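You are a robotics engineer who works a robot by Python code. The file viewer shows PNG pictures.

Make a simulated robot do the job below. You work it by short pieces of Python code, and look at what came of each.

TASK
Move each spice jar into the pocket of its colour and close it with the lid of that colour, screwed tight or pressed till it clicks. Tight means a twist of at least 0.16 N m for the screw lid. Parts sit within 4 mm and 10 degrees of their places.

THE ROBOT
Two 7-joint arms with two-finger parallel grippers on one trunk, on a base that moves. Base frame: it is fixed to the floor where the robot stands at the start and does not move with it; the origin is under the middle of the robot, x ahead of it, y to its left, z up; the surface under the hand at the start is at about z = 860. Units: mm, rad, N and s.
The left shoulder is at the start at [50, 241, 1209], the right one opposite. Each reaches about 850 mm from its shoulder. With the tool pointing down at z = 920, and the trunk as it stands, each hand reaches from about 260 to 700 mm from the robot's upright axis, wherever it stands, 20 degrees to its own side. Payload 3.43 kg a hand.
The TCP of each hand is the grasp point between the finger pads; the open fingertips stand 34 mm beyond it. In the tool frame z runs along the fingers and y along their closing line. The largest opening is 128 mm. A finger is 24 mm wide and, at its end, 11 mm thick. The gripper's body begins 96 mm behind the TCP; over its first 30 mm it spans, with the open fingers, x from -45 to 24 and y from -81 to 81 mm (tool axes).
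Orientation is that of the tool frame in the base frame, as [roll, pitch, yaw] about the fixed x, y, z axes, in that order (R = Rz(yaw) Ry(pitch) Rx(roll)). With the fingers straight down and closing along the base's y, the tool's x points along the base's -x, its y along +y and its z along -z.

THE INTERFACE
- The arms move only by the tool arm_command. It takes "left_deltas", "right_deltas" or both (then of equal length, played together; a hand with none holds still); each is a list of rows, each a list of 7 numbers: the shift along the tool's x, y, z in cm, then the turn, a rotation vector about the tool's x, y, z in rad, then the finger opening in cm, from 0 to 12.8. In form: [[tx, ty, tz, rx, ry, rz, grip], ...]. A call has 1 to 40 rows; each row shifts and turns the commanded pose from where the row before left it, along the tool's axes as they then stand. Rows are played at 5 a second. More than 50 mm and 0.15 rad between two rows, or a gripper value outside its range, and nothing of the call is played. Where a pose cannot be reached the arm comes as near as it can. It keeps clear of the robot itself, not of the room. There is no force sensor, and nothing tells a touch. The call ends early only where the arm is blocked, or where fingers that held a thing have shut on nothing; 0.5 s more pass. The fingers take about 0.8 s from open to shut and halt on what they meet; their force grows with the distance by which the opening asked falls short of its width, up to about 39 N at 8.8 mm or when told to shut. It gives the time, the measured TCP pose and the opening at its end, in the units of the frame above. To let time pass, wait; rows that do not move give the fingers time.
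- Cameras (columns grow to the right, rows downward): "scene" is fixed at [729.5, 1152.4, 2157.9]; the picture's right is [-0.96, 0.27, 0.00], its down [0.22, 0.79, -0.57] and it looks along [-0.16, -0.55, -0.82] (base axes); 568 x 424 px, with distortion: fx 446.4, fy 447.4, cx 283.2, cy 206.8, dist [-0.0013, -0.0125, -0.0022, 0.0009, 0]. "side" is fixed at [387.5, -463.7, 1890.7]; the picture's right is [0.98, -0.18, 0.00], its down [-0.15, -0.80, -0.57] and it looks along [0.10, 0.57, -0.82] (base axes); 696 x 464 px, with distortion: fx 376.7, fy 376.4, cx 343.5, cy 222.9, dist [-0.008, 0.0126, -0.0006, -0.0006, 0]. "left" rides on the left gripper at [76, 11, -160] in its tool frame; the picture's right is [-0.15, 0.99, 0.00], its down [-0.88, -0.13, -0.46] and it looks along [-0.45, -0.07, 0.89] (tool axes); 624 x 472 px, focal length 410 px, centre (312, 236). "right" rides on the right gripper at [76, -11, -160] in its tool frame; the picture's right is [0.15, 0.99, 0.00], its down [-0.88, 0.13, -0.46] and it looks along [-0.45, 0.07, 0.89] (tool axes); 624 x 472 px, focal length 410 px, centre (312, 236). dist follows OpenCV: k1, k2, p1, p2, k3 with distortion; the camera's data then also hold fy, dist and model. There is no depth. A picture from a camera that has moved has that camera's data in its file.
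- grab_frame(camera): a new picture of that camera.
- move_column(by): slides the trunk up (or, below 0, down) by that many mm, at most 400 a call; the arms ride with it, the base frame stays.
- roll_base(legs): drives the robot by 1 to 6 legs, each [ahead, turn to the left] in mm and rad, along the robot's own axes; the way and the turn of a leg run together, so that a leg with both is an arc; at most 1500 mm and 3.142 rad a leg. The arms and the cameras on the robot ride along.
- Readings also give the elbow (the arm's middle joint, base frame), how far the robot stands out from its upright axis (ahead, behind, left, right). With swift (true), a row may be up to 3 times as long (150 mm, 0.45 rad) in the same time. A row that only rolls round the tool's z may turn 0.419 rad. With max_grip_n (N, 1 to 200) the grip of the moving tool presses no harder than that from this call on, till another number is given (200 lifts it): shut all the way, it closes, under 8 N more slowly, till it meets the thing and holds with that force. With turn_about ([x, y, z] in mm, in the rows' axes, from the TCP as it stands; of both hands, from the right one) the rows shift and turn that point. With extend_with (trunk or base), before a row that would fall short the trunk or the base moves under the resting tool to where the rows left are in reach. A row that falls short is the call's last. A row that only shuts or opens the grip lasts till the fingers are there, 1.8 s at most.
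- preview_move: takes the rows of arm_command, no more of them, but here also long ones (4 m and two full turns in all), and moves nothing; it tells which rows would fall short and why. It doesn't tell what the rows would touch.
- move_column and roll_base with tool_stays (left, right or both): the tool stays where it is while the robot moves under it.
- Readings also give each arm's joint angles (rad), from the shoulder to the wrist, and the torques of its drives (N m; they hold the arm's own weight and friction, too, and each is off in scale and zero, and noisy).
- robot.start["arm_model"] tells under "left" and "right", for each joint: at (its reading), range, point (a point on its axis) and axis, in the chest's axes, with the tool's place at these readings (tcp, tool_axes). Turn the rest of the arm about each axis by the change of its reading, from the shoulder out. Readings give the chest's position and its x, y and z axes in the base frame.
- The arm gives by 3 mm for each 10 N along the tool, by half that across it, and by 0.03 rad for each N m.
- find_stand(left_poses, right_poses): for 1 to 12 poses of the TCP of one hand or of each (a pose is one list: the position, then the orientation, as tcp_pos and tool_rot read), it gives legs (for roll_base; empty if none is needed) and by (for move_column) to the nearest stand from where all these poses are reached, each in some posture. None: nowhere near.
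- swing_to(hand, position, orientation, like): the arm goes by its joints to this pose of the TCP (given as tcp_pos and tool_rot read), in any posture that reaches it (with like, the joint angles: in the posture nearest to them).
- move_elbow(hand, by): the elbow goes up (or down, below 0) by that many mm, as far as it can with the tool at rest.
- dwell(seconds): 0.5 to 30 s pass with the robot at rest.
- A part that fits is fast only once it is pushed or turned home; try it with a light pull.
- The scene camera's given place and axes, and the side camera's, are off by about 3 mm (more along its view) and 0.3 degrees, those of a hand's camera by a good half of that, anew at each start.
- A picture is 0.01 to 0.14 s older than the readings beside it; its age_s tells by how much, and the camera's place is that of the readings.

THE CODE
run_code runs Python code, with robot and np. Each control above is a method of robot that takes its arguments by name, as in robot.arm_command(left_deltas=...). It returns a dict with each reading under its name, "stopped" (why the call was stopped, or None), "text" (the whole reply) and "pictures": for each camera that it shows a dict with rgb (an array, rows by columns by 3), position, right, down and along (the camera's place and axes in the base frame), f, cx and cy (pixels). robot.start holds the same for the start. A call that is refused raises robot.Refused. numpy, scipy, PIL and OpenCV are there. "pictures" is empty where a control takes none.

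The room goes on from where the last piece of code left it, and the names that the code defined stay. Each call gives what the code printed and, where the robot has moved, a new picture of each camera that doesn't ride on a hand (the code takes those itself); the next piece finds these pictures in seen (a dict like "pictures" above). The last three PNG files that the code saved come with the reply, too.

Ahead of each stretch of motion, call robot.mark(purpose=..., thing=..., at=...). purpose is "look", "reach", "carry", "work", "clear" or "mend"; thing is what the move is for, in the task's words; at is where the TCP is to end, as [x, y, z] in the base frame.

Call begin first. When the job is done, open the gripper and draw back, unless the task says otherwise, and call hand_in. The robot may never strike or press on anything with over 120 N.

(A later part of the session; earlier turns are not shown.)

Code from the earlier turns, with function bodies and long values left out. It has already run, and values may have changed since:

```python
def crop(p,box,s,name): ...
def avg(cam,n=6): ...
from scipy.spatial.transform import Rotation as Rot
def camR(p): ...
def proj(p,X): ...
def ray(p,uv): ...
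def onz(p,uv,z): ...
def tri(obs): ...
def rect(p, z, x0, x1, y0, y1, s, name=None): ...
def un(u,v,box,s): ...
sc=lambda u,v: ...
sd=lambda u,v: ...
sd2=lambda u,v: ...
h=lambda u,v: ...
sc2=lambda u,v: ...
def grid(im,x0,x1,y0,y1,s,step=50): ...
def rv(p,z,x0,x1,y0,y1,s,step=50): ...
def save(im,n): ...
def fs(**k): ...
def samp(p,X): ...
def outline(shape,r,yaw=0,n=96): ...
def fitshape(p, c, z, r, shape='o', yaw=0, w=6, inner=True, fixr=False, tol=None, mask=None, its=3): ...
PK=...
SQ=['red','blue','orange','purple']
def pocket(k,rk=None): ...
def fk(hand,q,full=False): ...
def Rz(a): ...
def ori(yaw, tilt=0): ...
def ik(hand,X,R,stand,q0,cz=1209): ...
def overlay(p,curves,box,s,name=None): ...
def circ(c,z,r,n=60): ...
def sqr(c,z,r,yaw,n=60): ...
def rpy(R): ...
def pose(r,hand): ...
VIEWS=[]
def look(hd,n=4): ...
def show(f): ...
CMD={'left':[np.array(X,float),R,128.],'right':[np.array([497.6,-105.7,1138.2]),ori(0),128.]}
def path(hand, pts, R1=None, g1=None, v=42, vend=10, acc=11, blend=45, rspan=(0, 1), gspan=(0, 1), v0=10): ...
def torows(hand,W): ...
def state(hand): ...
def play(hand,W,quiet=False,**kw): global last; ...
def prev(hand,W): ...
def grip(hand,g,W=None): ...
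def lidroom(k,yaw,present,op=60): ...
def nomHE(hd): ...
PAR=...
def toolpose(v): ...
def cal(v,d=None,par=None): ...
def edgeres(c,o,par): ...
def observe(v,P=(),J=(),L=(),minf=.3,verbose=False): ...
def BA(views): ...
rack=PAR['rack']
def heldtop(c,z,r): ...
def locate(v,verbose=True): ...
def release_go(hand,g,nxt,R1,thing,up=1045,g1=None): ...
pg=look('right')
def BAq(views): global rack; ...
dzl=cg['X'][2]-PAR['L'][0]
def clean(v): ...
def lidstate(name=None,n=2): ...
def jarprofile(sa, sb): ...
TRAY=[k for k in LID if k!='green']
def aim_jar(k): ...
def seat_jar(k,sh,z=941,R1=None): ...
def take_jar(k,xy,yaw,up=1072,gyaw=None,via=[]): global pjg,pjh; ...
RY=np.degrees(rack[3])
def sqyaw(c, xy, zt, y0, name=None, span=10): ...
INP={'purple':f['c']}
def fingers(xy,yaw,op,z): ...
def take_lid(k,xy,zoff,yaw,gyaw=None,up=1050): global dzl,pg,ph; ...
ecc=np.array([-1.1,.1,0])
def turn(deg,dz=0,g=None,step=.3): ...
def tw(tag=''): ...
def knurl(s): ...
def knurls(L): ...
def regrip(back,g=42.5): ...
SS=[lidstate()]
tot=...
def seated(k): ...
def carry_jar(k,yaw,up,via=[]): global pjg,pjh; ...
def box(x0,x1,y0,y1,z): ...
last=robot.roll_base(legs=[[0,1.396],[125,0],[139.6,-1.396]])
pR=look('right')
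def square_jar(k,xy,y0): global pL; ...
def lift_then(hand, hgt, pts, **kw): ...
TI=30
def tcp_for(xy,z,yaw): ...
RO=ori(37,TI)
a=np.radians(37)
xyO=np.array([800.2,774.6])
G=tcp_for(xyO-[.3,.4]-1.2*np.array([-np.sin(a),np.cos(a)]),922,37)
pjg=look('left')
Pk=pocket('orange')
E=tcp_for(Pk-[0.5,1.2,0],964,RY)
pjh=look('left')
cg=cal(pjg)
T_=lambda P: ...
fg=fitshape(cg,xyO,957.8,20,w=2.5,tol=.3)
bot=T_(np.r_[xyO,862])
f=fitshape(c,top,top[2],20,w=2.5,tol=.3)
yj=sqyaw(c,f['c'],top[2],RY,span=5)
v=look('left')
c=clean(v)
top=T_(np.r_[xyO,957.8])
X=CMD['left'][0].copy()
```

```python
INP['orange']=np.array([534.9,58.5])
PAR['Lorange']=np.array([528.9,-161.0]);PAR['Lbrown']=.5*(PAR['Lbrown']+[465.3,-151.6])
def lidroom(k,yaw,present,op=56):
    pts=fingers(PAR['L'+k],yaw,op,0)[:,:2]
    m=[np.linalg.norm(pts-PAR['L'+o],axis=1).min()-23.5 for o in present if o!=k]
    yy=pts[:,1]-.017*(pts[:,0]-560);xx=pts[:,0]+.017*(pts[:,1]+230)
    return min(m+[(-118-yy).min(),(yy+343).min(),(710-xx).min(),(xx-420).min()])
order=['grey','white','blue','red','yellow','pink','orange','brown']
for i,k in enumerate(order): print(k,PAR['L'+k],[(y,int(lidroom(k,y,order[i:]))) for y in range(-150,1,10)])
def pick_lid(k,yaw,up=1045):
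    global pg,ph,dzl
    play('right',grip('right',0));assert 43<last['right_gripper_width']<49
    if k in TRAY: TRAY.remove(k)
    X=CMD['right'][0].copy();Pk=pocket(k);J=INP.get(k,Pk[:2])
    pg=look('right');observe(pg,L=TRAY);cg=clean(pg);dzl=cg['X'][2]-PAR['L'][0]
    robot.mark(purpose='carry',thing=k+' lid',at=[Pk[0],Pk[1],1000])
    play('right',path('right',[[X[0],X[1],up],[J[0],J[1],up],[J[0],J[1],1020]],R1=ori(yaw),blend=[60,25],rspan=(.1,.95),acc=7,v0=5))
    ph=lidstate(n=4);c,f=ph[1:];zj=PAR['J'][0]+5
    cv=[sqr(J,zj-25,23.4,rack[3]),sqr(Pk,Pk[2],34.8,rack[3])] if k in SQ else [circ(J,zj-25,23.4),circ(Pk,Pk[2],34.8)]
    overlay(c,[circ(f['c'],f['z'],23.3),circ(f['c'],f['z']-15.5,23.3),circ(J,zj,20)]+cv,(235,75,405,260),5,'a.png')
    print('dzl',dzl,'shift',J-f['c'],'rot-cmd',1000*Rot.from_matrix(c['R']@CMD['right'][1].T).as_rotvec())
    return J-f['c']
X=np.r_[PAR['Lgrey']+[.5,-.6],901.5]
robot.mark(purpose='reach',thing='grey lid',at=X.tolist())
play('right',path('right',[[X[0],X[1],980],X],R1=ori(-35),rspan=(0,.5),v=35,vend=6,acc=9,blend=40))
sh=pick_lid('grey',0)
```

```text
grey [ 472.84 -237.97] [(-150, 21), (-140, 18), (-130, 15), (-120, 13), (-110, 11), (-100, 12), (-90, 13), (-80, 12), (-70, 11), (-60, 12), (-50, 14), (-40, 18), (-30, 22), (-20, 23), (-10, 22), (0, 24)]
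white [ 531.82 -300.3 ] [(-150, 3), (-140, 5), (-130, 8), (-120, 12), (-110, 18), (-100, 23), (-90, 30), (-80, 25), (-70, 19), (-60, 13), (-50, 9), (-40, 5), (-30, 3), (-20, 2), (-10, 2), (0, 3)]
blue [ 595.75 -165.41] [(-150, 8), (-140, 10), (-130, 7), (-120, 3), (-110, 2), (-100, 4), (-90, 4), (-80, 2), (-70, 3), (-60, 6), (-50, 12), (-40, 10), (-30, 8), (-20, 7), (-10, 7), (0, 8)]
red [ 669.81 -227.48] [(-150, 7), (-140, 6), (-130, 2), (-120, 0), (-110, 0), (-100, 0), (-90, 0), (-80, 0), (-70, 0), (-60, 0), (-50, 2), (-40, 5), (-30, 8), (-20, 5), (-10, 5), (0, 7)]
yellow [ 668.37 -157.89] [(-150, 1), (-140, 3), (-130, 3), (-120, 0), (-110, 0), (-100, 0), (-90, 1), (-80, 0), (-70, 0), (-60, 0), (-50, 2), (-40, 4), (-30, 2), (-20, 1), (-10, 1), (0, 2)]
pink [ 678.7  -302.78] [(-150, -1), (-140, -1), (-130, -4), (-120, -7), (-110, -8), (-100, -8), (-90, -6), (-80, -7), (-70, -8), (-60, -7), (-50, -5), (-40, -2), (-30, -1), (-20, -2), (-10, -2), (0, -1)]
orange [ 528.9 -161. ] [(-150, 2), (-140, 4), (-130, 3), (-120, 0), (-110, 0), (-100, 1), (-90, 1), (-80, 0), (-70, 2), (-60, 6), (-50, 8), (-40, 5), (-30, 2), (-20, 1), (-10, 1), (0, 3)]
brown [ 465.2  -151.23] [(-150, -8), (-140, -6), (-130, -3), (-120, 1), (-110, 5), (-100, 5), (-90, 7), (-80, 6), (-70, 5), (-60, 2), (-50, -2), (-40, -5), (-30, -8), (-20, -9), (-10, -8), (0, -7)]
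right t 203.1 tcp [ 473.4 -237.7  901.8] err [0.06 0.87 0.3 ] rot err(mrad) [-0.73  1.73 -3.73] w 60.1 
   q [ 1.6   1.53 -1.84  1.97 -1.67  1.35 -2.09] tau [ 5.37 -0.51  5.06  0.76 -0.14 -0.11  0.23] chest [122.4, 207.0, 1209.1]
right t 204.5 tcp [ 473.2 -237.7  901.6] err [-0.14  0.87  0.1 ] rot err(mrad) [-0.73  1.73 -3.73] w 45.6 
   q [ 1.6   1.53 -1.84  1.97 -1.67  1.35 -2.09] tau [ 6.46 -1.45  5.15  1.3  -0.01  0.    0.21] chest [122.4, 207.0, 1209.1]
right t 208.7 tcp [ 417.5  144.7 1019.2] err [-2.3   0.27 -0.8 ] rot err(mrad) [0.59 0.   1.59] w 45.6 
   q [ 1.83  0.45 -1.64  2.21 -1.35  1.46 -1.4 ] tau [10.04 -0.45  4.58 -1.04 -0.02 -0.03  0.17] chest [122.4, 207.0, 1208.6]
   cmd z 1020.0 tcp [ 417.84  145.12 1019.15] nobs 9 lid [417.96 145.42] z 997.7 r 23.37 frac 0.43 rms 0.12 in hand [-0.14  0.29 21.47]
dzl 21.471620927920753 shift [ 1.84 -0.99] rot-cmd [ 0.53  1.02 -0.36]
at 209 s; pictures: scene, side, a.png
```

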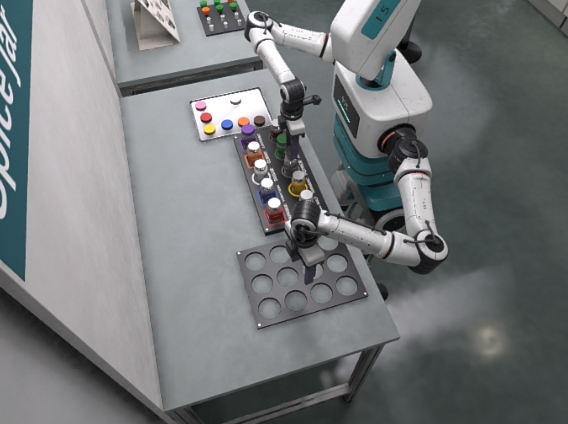

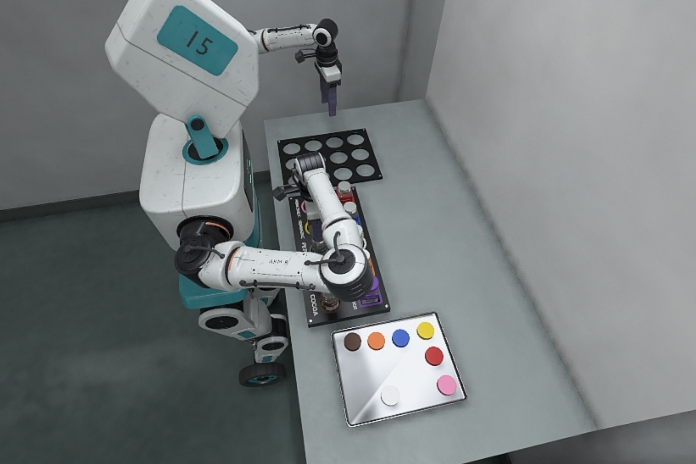

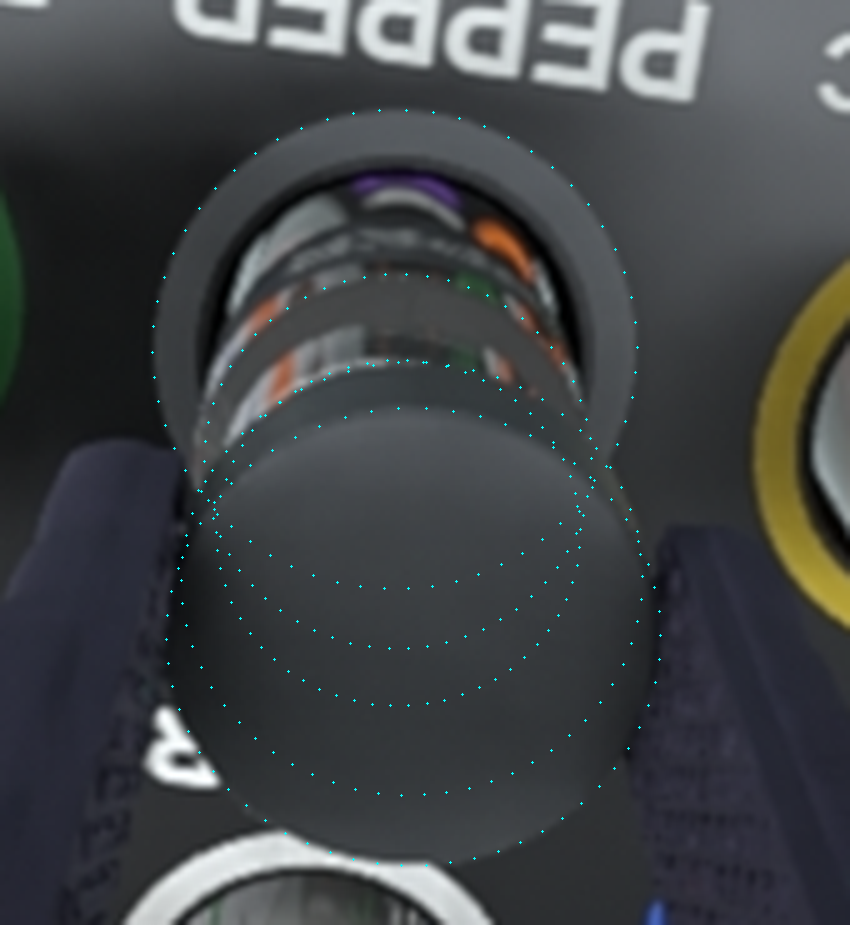

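```python
def snap(k,sh):
    X=CMD['right'][0]+np.r_[sh,0];z0=966.4+dzl
    robot.mark(purpose='work',thing=k+' lid',at=[X[0],X[1],z0])
    W=path('right',[[X[0],X[1],1008],[X[0],X[1],z0+3]],v=9,vend=8,acc=4,blend=5,v0=6)
    W+=[[np.array([X[0],X[1],z0-d]),W[-1][1],0] for d in (1,5,8.5,11,12.5)]
    play('right',W);a=lidstate()
    play('right',path('right',[[X[0],X[1],z0+6]],v=6,vend=4,acc=4,v0=8),quiet=True);b=lidstate()
    a=(a[0],a[1],dict(c=a[1]['X'][:2]+(ph[2]['c']-ph[1]['X'][:2]),z=a[1]['X'][2]-dzl))
    d=jarprofile(a,b)
    save(np.hstack([overlay(s[1],[],(235,80,405,270),4) for s in (a,b)]),'b.png')
    assert abs(d)<=1 and b[1]['X'][2]-a[1]['X'][2]>3.5 and abs(a[2]['z']-966.4)<1.3
    play('right',path('right',[[X[0],X[1],z0-1.5]],v=4,vend=4,acc=4,v0=6),quiet=True)
snap('grey',sh)
release_go('right',58,np.r_[PAR['Lwhite']+[.4,-.6],901.5],ori(-55),('grey lid','white lid'),up=1045)
sh=pick_lid('white',-10)
```

```text
right t 210.9 tcp [420.  144.9 986. ] err [-1.64  1.46 10.63] rot err(mrad) [-0.59 -2.    1.59] w 45.6 
   q [ 1.78  0.44 -1.72  2.21 -1.45  1.41 -1.4 ] tau [ 2.54 -2.33 -2.97  0.53 -0.64 -0.79  0.29] chest [120.4, 206.0, 1209.2]
   cmd z 975.4 tcp [420.32 144.19 987.07] nobs 7 lid [420.24 144.35] z 965.6 r 23.41 frac 0.46 rms 0.12 in hand [ 0.1   0.2  21.47]
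   cmd z 993.9 tcp [419.95 143.65 993.14] nobs 6 lid [420.03 143.68] z 971.7 r 23.22 frac 0.44 rms 0.12 in hand [-0.1   0.02 21.47]
   hand rose 6.1, jar fell behind by 0.5 mm [12.7 10.   7.4  6.   6.5  8.5 11.3 14.2 16.9 19.5 21.8 23.8 25.5 26.8]
right t 217.8 tcp [ 530.9 -300.   900.1] err [-1.32  0.9  -1.4 ] rot err(mrad) [ 0.97  3.84 -1.66] w 57.5 
   q [ 1.57  1.4  -1.81  1.6  -1.58  1.33 -1.99] tau [ 7.97 -0.41  5.43  0.18 -0.08 -0.1   0.16] chest [122.1, 205.5, 1213.1]
right t 218.9 tcp [ 530.9 -300.1  900.1] err [-1.32  0.8  -1.4 ] rot err(mrad) [ 1.55  3.02 -1.66] w 45.9 
   q [ 1.57  1.4  -1.81  1.6  -1.58  1.33 -1.99] tau [ 7.94 -1.18  5.02  0.22  0.   -0.01  0.21] chest [122.1, 205.5, 1213.1]
right t 223.2 tcp [ 529.9  146.6 1020.1] err [-1.99 -0.08  0.1 ] rot err(mrad) [-0.87  4.22 -1.06] w 45.9 
   q [ 1.8   0.41 -1.68  1.82 -1.37  1.51 -1.59] tau [11.64 -0.4   4.99 -0.67 -0.04 -0.07  0.2 ] chest [122.7, 206.8, 1207.8]
   cmd z 1020.0 tcp [ 529.56  147.49 1020.08] nobs 5 lid [530.   147.37] z 1000.1 r 23.21 frac 0.82 rms 0.10 in hand [-0.53 -0.02 20.03]
dzl 20.02794547980534 shift [ 1.89 -0.69] rot-cmd [-0.65  3.97 -0.53]
at 223 s; pictures: scene, side, b.png, a.png
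```

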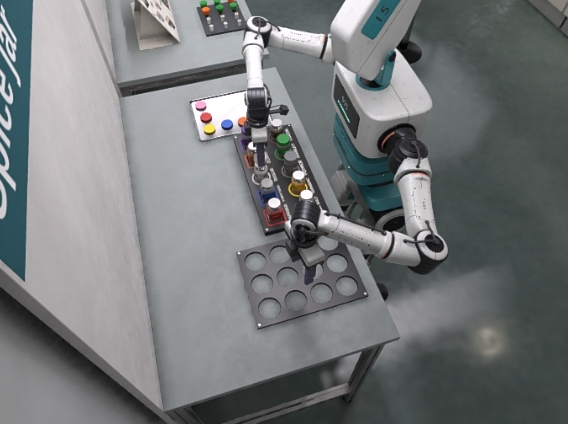

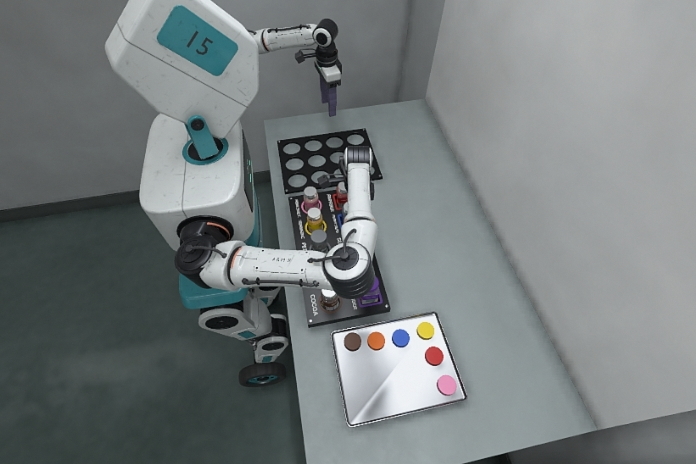

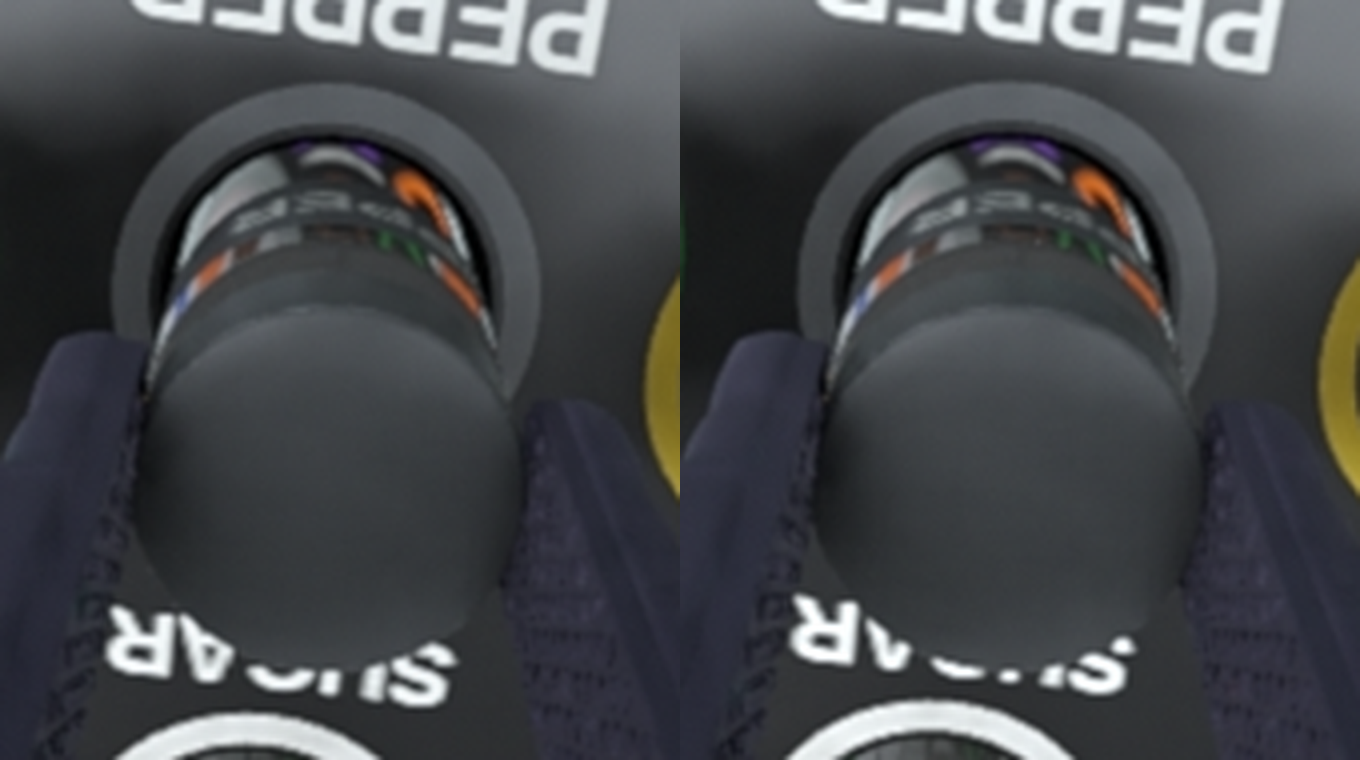

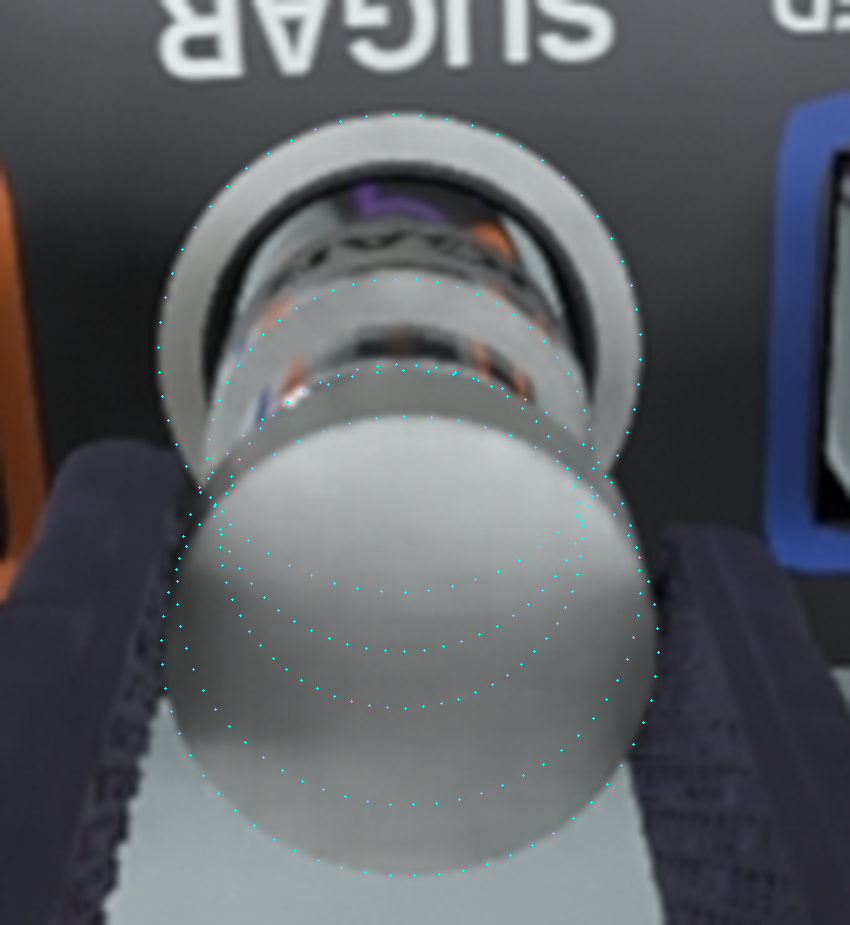

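```python
snap('white',sh-[.3,0])
release_go('right',58,np.r_[PAR['Lblue']+[.8,-.6],902],ori(-48),('white lid','blue lid'),up=1045)
sh=pick_lid('blue',30)
```

```text
right t 225.5 tcp [532.1 147.7 986.3] err [-1.38  1.71 12.37] rot err(mrad) [ 0.06 -3.06 -1.06] w 45.9 
   q [ 1.74  0.41 -1.72  1.82 -1.45  1.46 -1.58] tau [ 2.91 -3.22 -1.48  0.01 -0.7  -1.23  0.24] chest [119.9, 205.8, 1209.4]
   cmd z 973.9 tcp [531.2  147.05 986.4 ] nobs 5 lid [531.79 146.82] z 966.4 r 23.26 frac 0.72 rms 0.12 in hand [-0.57 -0.11 20.03]
   cmd z 992.4 tcp [531.24 146.75 991.32] nobs 5 lid [531.74 146.65] z 971.3 r 23.23 frac 0.75 rms 0.13 in hand [-0.54 -0.02 20.03]
   hand rose 4.9, jar fell behind by 0.0 mm [ 9.8  7.3  4.8  3.3  5.   7.6 10.5 13.1 15.4 17.4 19.  20.4 21.6 22.5]
right t 231.8 tcp [ 596.  -165.9  903. ] err [-0.55  0.11  1.  ] rot err(mrad) [ 1.24  4.6  -2.83] w 57.9 
   q [ 1.6   1.07 -1.84  1.61 -1.57  1.33 -1.76] tau [11.21 -1.31  5.84  0.2  -0.03 -0.02  0.16] chest [121.2, 206.7, 1209.6]
right t 233.1 tcp [ 596.1 -165.7  903.2] err [-0.45  0.31  1.2 ] rot err(mrad) [ 0.42  2.52 -2.83] w 45.6 
   q [ 1.6   1.07 -1.84  1.61 -1.57  1.33 -1.76] tau [10.97 -1.31  5.31  0.13  0.03 -0.06  0.26] chest [121.2, 206.7, 1209.6]
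right t 237.6 tcp [ 529.6  236.8 1019.6] err [-1.13  0.97 -0.4 ] rot err(mrad) [ 2.75  0.43 -2.  ] w 45.6 
   q [ 1.76  0.14 -1.63  1.61 -1.39  1.53 -2.21] tau [13.08 -0.26  5.33 -0.99  0.01  0.05  0.19] chest [121.8, 205.8, 1209.1]
   cmd z 1020.0 tcp [ 529.19  236.93 1019.65] nobs 5 lid [529.11 236.95] z 997.5 r 23.09 frac 0.65 rms 0.10 in hand [ 0.06  0.04 22.14]
dzl 22.144006883734505 shift [ 1.62 -1.12] rot-cmd [ 0.48  0.21 -2.34]
at 238 s; pictures: scene, side, b.png, a.png
```

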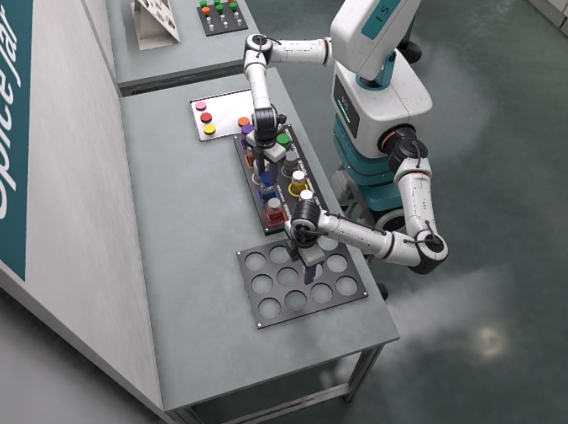

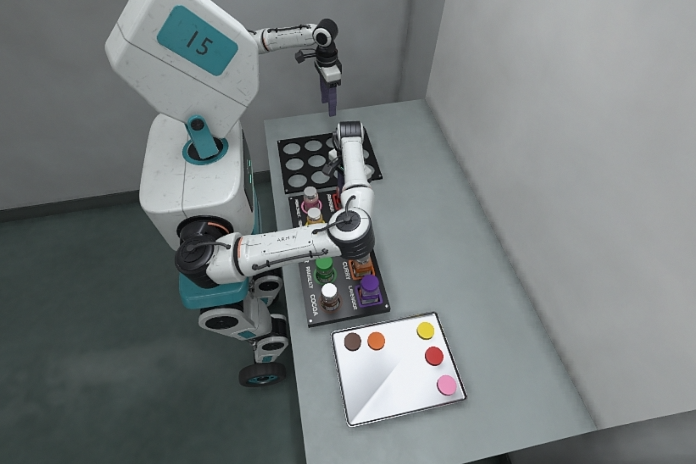

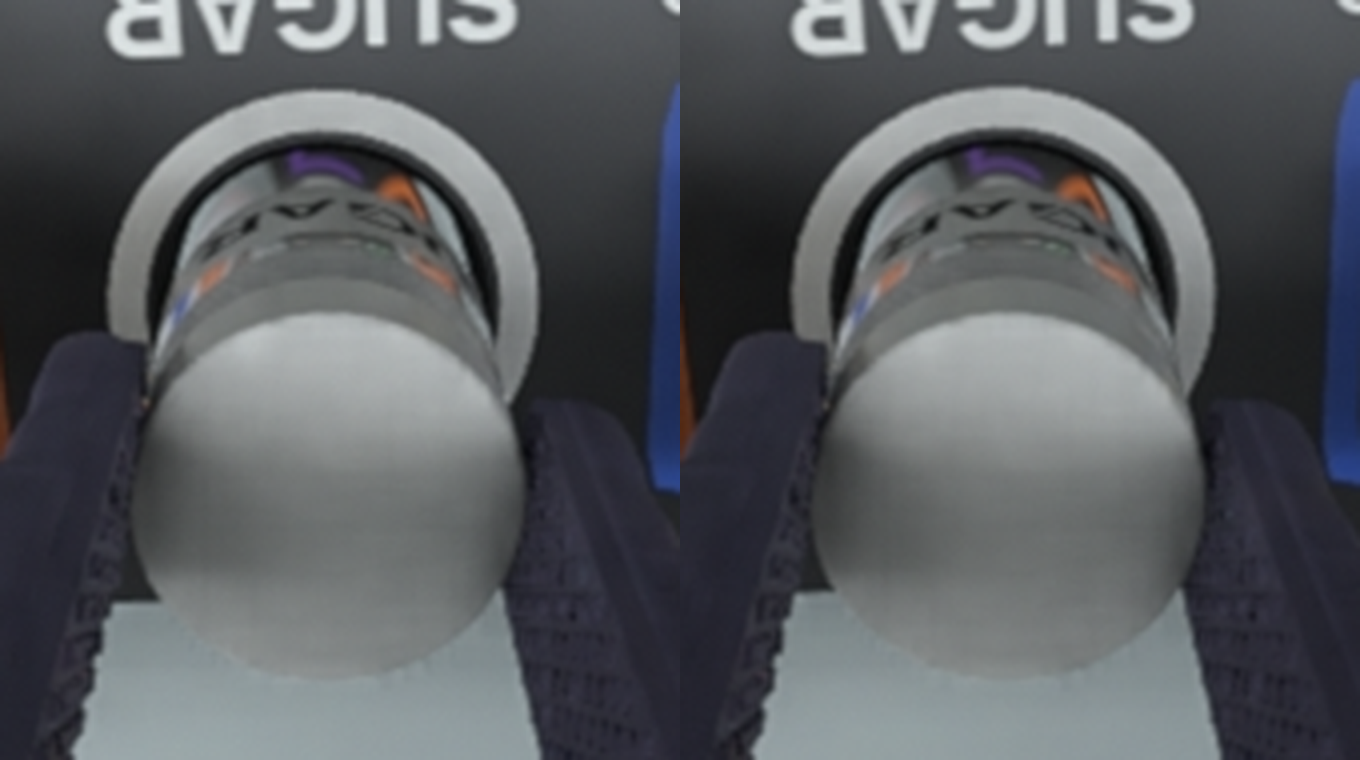

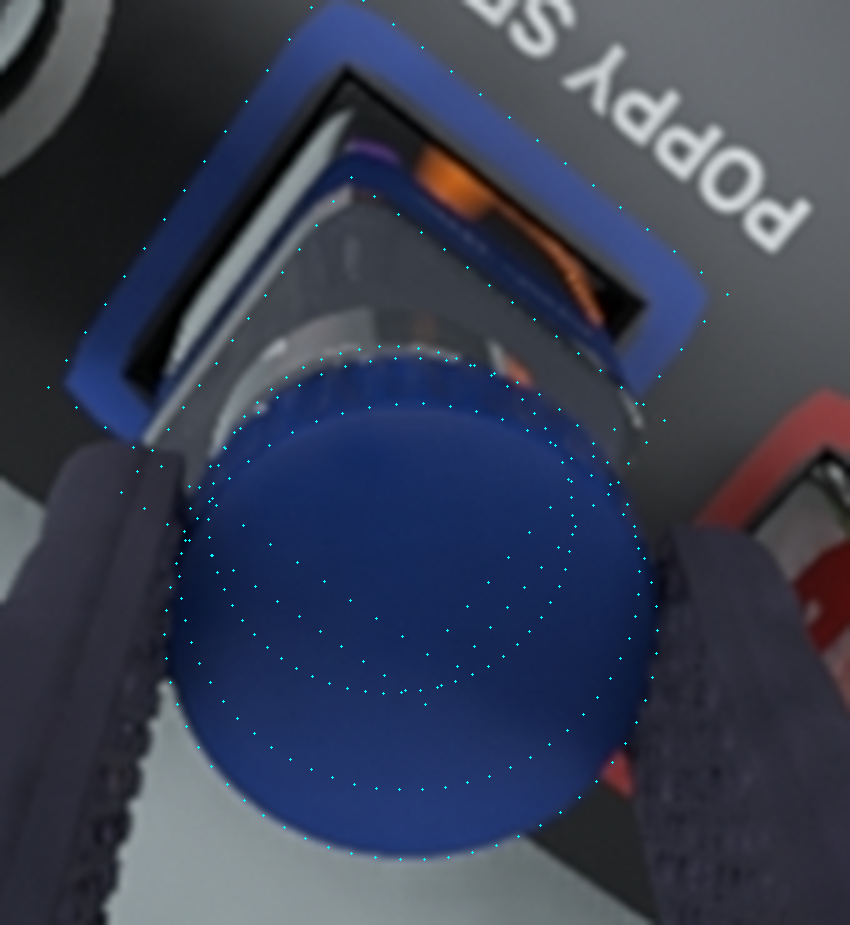

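```python
def screw(k,sh,first,back=130,g=42):
    global ecc,SS,tot
    c,f=ph[1:];ecc=c['R'].T@(np.r_[f['c'],f['z']]-c['X']);ecc[2]=0
    X=CMD['right'][0]+np.r_[sh,0];z0=968.3+dzl
    robot.mark(purpose='work',thing=k+' lid',at=[X[0],X[1],z0-3])
    play('right',path('right',[[X[0],X[1],1008],[X[0],X[1],z0-2]],v=9,vend=4,acc=4,blend=5,v0=6))
    SS=[lidstate()];assert SS[0][1]['X'][2]<z0+2
    W=turn(first,-2.2,g=g);dc=np.r_[pocket(k)[:2]-INP[k],0]
    for i,w in enumerate(W): w[0]=w[0]+dc*(i+1)/len(W)
    r=robot.preview_move(right_deltas=torows('right',W));assert r['text'].startswith('every row'),r['text']
    play('right',W,quiet=True);tot=first;t7=tw(tot);SS.append(lidstate())
    if t7<.25:
        regrip(back,g);d=372-first
        W=turn(d,-.8,step=.2)
        for w in W: w[0]=w[0]-[0,0,1.5]
        play('right',W,quiet=True);tot+=d;t7=tw(tot);SS.append(lidstate())
        while t7<.27 and tot-first+18<=back:
            play('right',turn(18,-.1,step=.12),quiet=True);tot+=18;t7=tw(tot);SS.append(lidstate())
    save(np.hstack([overlay(s[1],[],(235,75,405,260),3.2) for s in SS[-3:]]),'a.png')
    return t7
t7=screw('blue',sh,280)
```

```text
right t 238.9 tcp [530.7 235.6 989.8] err [-1.66  0.89  1.36] rot err(mrad) [ 1.01 -0.57 -2.01] w 45.6 
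   q [ 1.71  0.14 -1.67  1.61 -1.44  1.49 -2.21] tau [10.76 -1.7   3.52 -0.4   0.05 -0.13  0.16] chest [121.6, 205.5, 1208.8]
   cmd z 988.4 tcp [530.45 235.59 990.75] nobs 5 lid [530.39 235.57] z 968.6 r 23.10 frac 0.62 rms 0.11 in hand [ 0.07 -0.01 22.14]
   280 q7 2.58 tau7 0.25 w 46.0 z 988.9 [11.18 -0.02  2.96 -1.98 -0.01 -0.17  0.25]
   cmd z 986.2 tcp [530.89 235.29 988.82] nobs 5 lid [530.58 235.15] z 966.7 r 23.05 frac 0.55 rms 0.11 in hand [-0.03  0.34 22.14]
   regrip q7 0.38 tau7 0.27 w 45.7 z 987.8 [13.38  0.87  5.24 -1.42 -0.12 -0.04  0.27]
   372 q7 1.94 tau7 0.81 w 46.5 z 986.5 [11.91  1.12  3.48 -2.84  0.06  0.07  0.81]
   cmd z 985.4 tcp [530.2  235.38 986.53] nobs 6 lid [530.62 234.82] z 964.4 r 23.71 frac 0.53 rms 0.10 in hand [ 0.62  0.21 22.15]
at 248 s; pictures: scene, side, a.png
```

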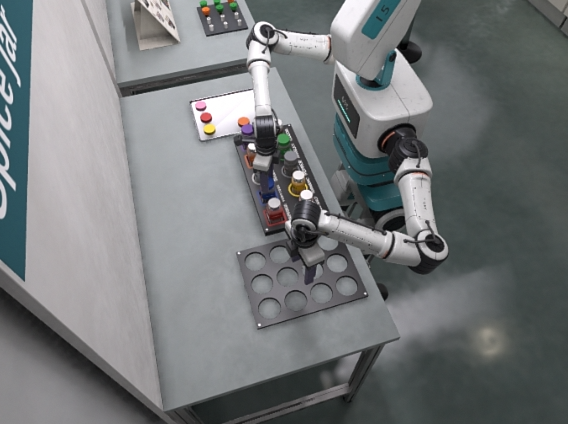

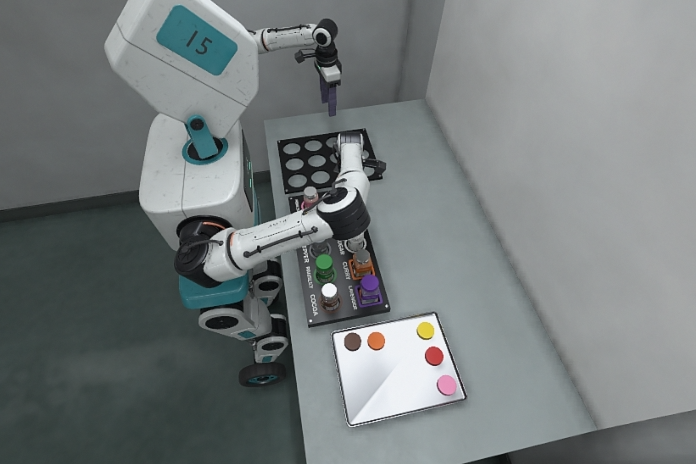

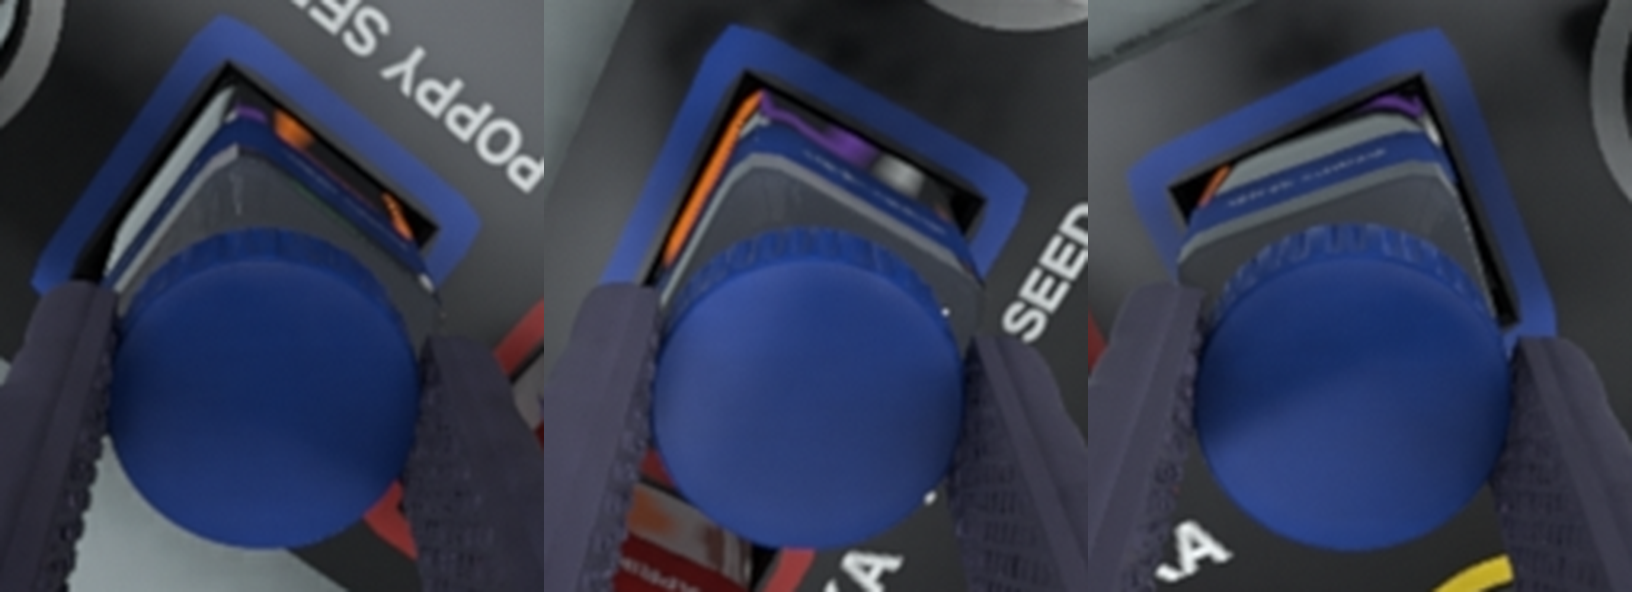

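```python
release_go('right',58,np.r_[PAR['Lred']+[.6,-.6],901.8],ori(-150),('blue lid','red lid'),up=1045)
assert last['right_tcp_pos'][2]<904.5
sh=pick_lid('red',25)
```

```text
right t 253.0 tcp [ 670.2 -227.   902.4] err [-0.21  1.08  0.6 ] rot err(mrad) [3.97 2.3  3.4 ] w 58.1 
   q [ 1.66  0.87 -2.    1.1  -1.34  1.28 -0.35] tau [13.72 -1.07  4.53 -1.22 -0.1  -0.12  0.28] chest [121.7, 206.9, 1209.7]
right t 254.0 tcp [ 670.1 -227.1  902.1] err [-0.31  0.98  0.3 ] rot err(mrad) [3.97 2.3  3.4 ] w 45.8 
   q [ 1.66  0.87 -2.    1.1  -1.34  1.28 -0.34] tau [13.49 -1.66  4.62 -1.23 -0.07 -0.01  0.16] chest [121.8, 206.9, 1209.7]
right t 260.6 tcp [ 526.8  323.9 1018.9] err [-1.54  0.95 -1.1 ] rot err(mrad) [ 1.09 -6.11 -1.74] w 45.8 
   q [ 1.78 -0.15 -1.66  1.32 -1.35  1.5  -2.13] tau [12.64  0.11  5.28 -1.19 -0.04 -0.03  0.25] chest [121.8, 206.8, 1210.1]
   cmd z 1020.0 tcp [ 525.46  324.39 1019.07] nobs 4 lid [525.62 324.49] z 998.4 r 23.18 frac 0.70 rms 0.11 in hand [-0.08  0.04 20.71]
dzl 20.712996681299728 shift [ 2.72 -1.53] rot-cmd [ 1.2  -4.84 -0.28]
at 261 s; pictures: scene, side, a.png
```

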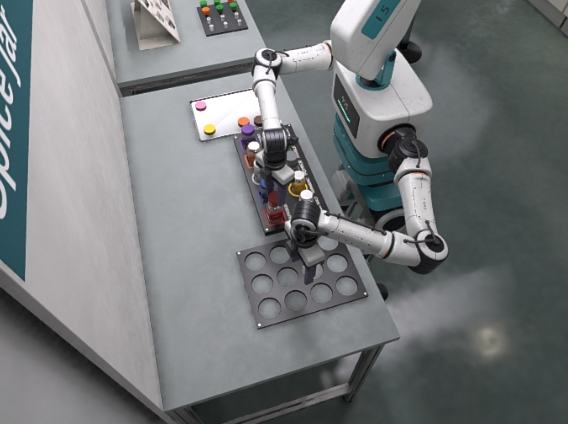

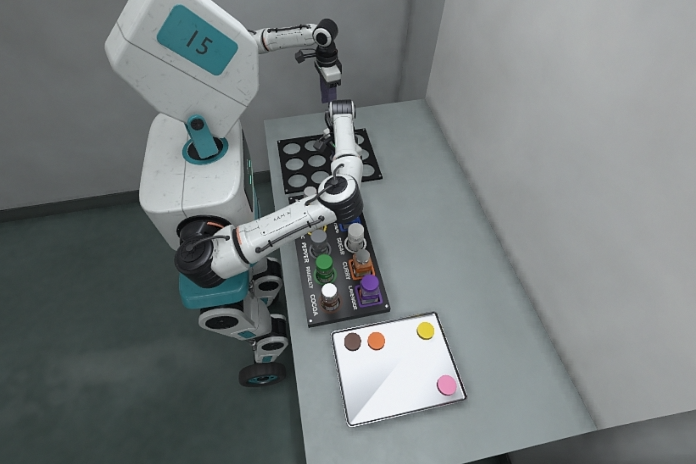

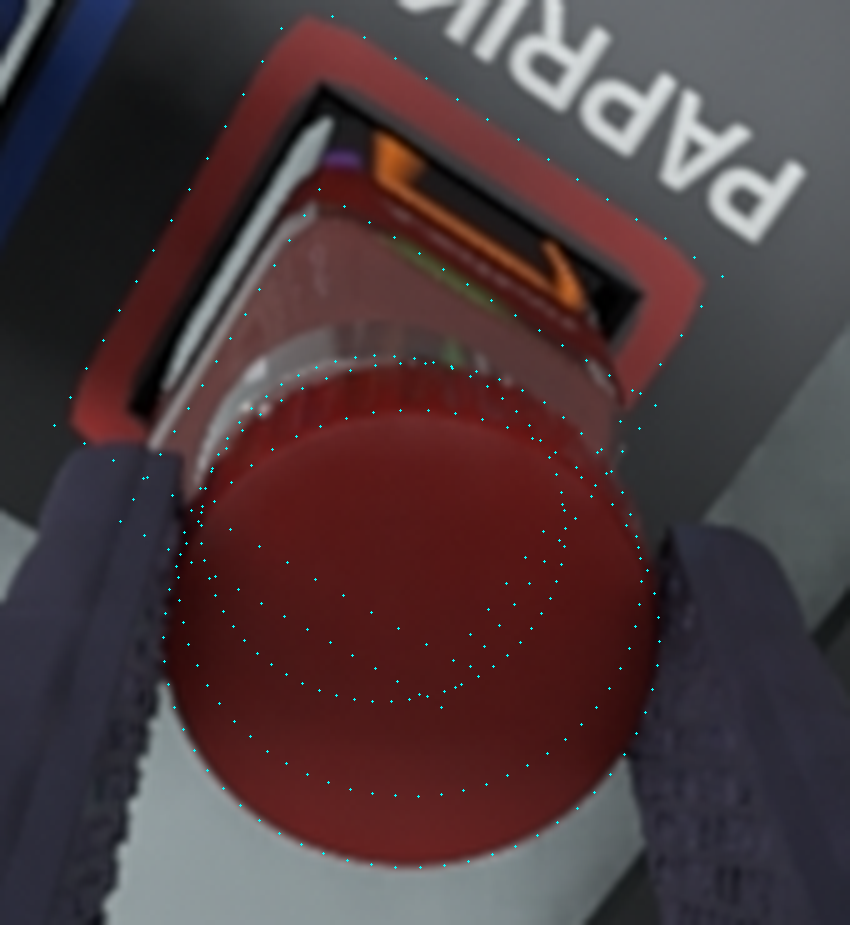

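```python
t7=screw('red',sh,280,back=125)
```

```text
right t 262.0 tcp [529.4 322.1 989.2] err [-1.66  0.68  2.19] rot err(mrad) [-0.66 -4.72 -1.74] w 45.8 
   q [ 1.73 -0.15 -1.7   1.32 -1.39  1.46 -2.13] tau [ 9.7  -0.56  2.95 -0.75 -0.01 -0.03  0.16] chest [121.4, 206.8, 1210.3]
   cmd z 987.0 tcp [528.86 322.87 989.6 ] nobs 4 lid [529.11 322.89] z 968.9 r 23.12 frac 0.61 rms 0.11 in hand [-0.15 -0.04 20.71]
   280 q7 2.58 tau7 0.26 w 46.2 z 987.7 [ 9.44  1.9   1.71 -2.72 -0.05 -0.17  0.26]
   cmd z 984.8 tcp [529.14 322.73 987.35] nobs 4 lid [528.97 323.01] z 966.6 r 23.10 frac 0.67 rms 0.12 in hand [-0.26  0.15 20.71]
   regrip q7 0.52 tau7 0.25 w 46.3 z 986.6 [12.44  1.63  4.55 -1.61 -0.13 -0.03  0.25]
   372 q7 2.05 tau7 0.79 w 46.3 z 985.2 [10.37  1.45  2.45 -2.09  0.14 -0.1   0.79]
   cmd z 984.0 tcp [528.82 322.86 985.23] nobs 6 lid [528.21 323.12] z 964.5 r 23.30 frac 0.56 rms 0.10 in hand [-0.66  0.21 20.71]
at 271 s; pictures: scene, side, a.png
```

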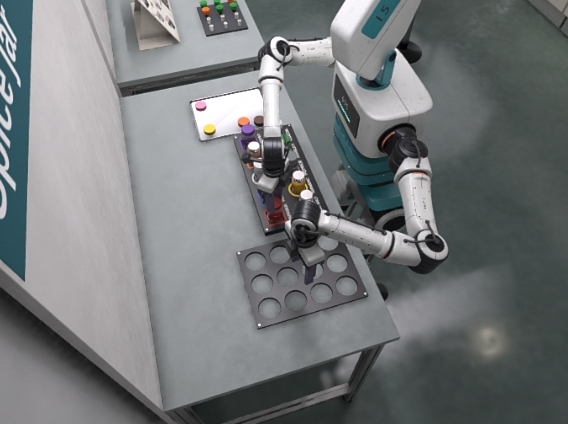

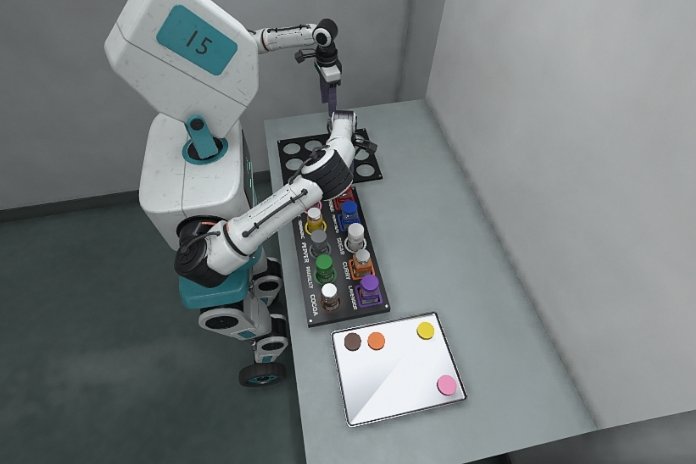

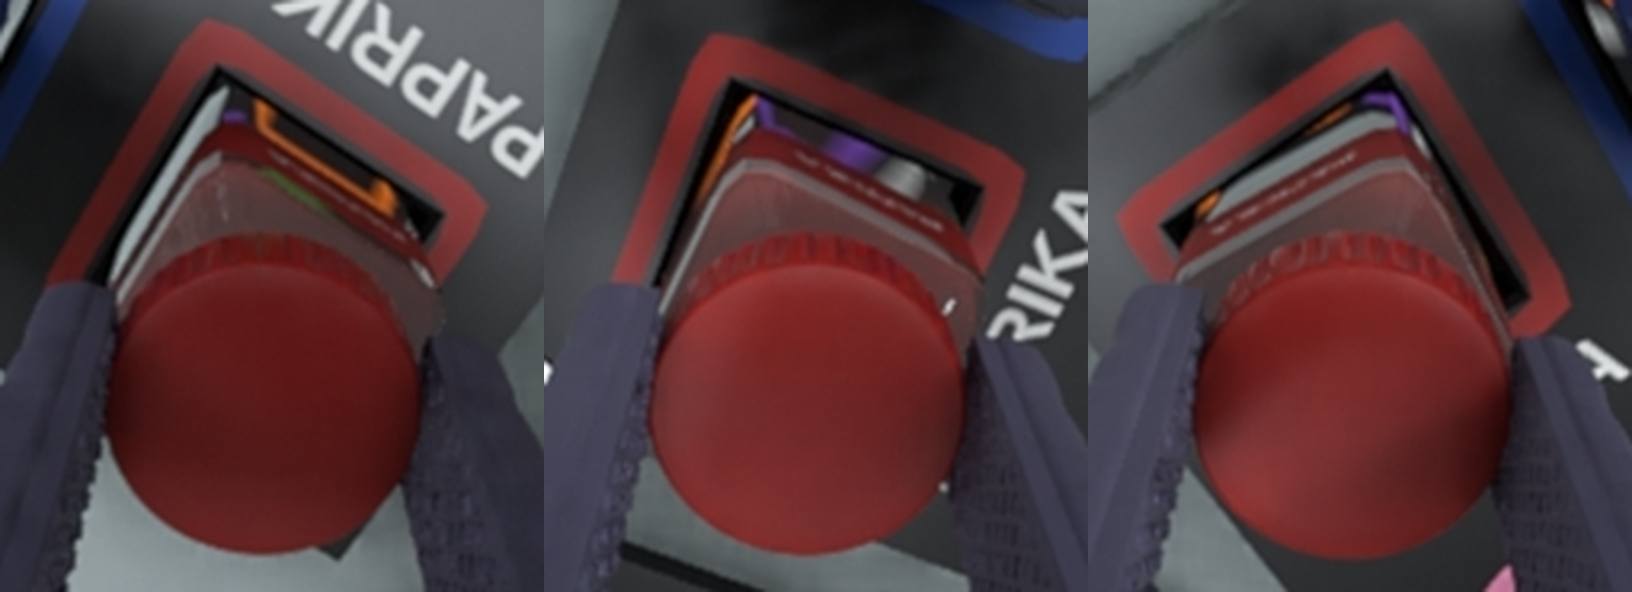

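```python
def over_lid(k,yaw,op):
    global pR
    pR=look('right');c=cal(pR);f=fitshape(c,PAR['L'+k],PAR['L'][0],23.2,w=3,tol=.25);print(show(f),PAR['L'+k],'tcp',c['X'],'w',last['right_gripper_width'])
    overlay(c,[circ(f['c'],f['z'],23.2),fingers(f['c'],yaw,op,867.5),fingers(f['c'],yaw,op,878)],(170,60,470,290),4,'a.png')
    return f['c']-c['X'][:2]
release_go('right',56,np.r_[PAR['Lyellow']+[.3,-.8],940],ori(-135),('red lid','yellow lid'),up=1045)
d=over_lid('yellow',-135,56);print(d)
```

```text
right t 276.7 tcp [ 666.9 -157.1  940.2] err [-1.77  1.59  0.2 ] rot err(mrad) [1.11 5.37 5.59] w 56.0 
   q [ 1.81  0.81 -2.09  1.28 -1.31  1.3  -0.41] tau [14.14 -2.6   5.01 -1.22 -0.12 -0.13  0.23] chest [122.0, 206.3, 1208.8]
[ 668.5  -157.72] z 880.4 r 23.26 frac 0.95 rms 0.08 [ 668.37 -157.89] tcp [ 666.59 -156.63  940.32] w 56.0
[ 1.91 -1.08]
at 277 s; pictures: scene, side, a.png
```

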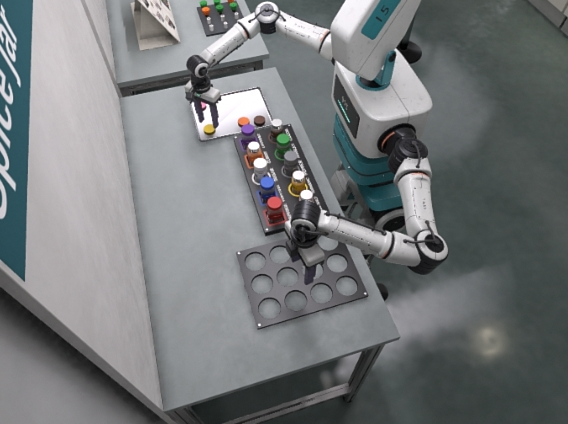

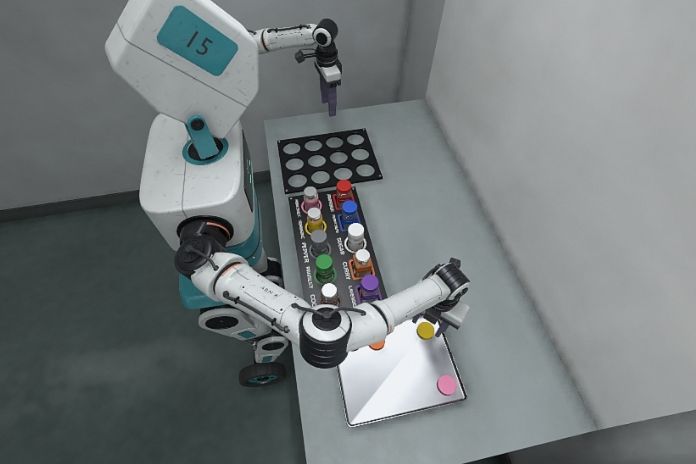

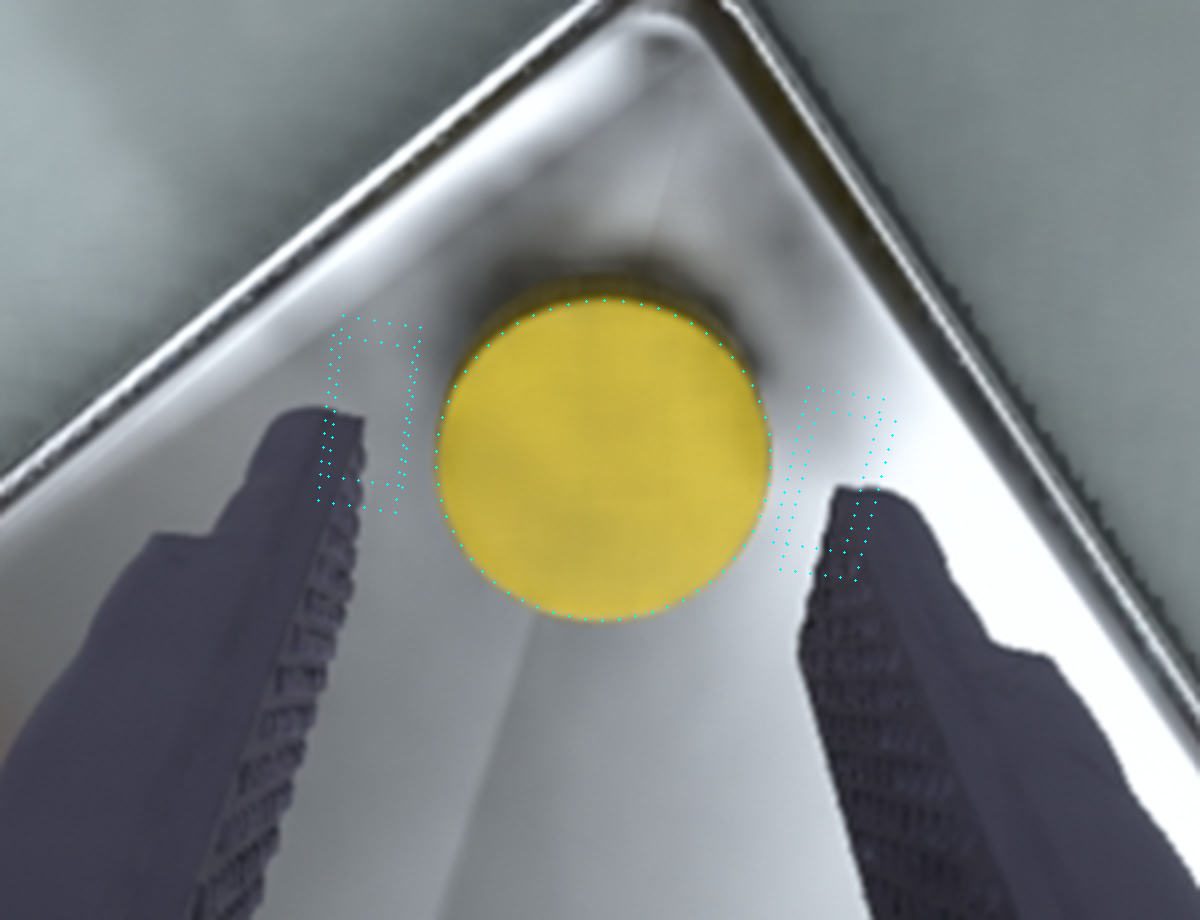

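```python
def down_lid(d,z=902):
    X=CMD['right'][0]+np.r_[d,0]
    play('right',path('right',[[X[0],X[1],X[2]-14],[X[0],X[1],z]],v=14,vend=6,acc=7,blend=7))
    assert last['right_tcp_pos'][2]<z+2.6
down_lid(d*.8)
sh=pick_lid('yellow',-30)
```

```text
right t 277.9 tcp [ 668.3 -158.1  902. ] err [-1.9   1.45  0.  ] rot err(mrad) [2.53 3.96 5.6 ] w 56.0 
   q [ 1.73  0.79 -2.09  1.25 -1.32  1.23 -0.41] tau [13.27 -2.08  4.49 -1.09 -0.09 -0.13  0.24] chest [122.0, 206.2, 1208.8]
right t 279.2 tcp [ 668.4 -158.   902.5] err [-1.8   1.55  0.5 ] rot err(mrad) [1.12 2.54 5.6 ] w 45.7 
   q [ 1.73  0.79 -2.09  1.25 -1.32  1.23 -0.41] tau [13.47 -2.21  4.42 -1.18 -0.01 -0.04  0.19] chest [122.0, 206.3, 1208.8]
right t 284.1 tcp [ 416.6  234.3 1019.8] err [-1.55  1.6  -0.2 ] rot err(mrad) [-0.98 -2.9   3.01] w 45.7 
   q [ 1.96  0.13 -1.73  1.99 -1.26  1.33 -0.84] tau [10.54  1.07  4.94 -1.51 -0.07 -0.06  0.23] chest [121.6, 206.2, 1209.6]
   cmd z 1020.0 tcp [ 415.98  233.77 1020.3 ] nobs 7 lid [415.46 233.67] z 998.4 r 23.29 frac 0.61 rms 0.11 in hand [ 0.46 -0.35 21.87]
dzl 21.871707114807123 shift [ 2.69 -0.97] rot-cmd [-1.34 -2.44  3.33]
at 284 s; pictures: scene, side, a.png
```

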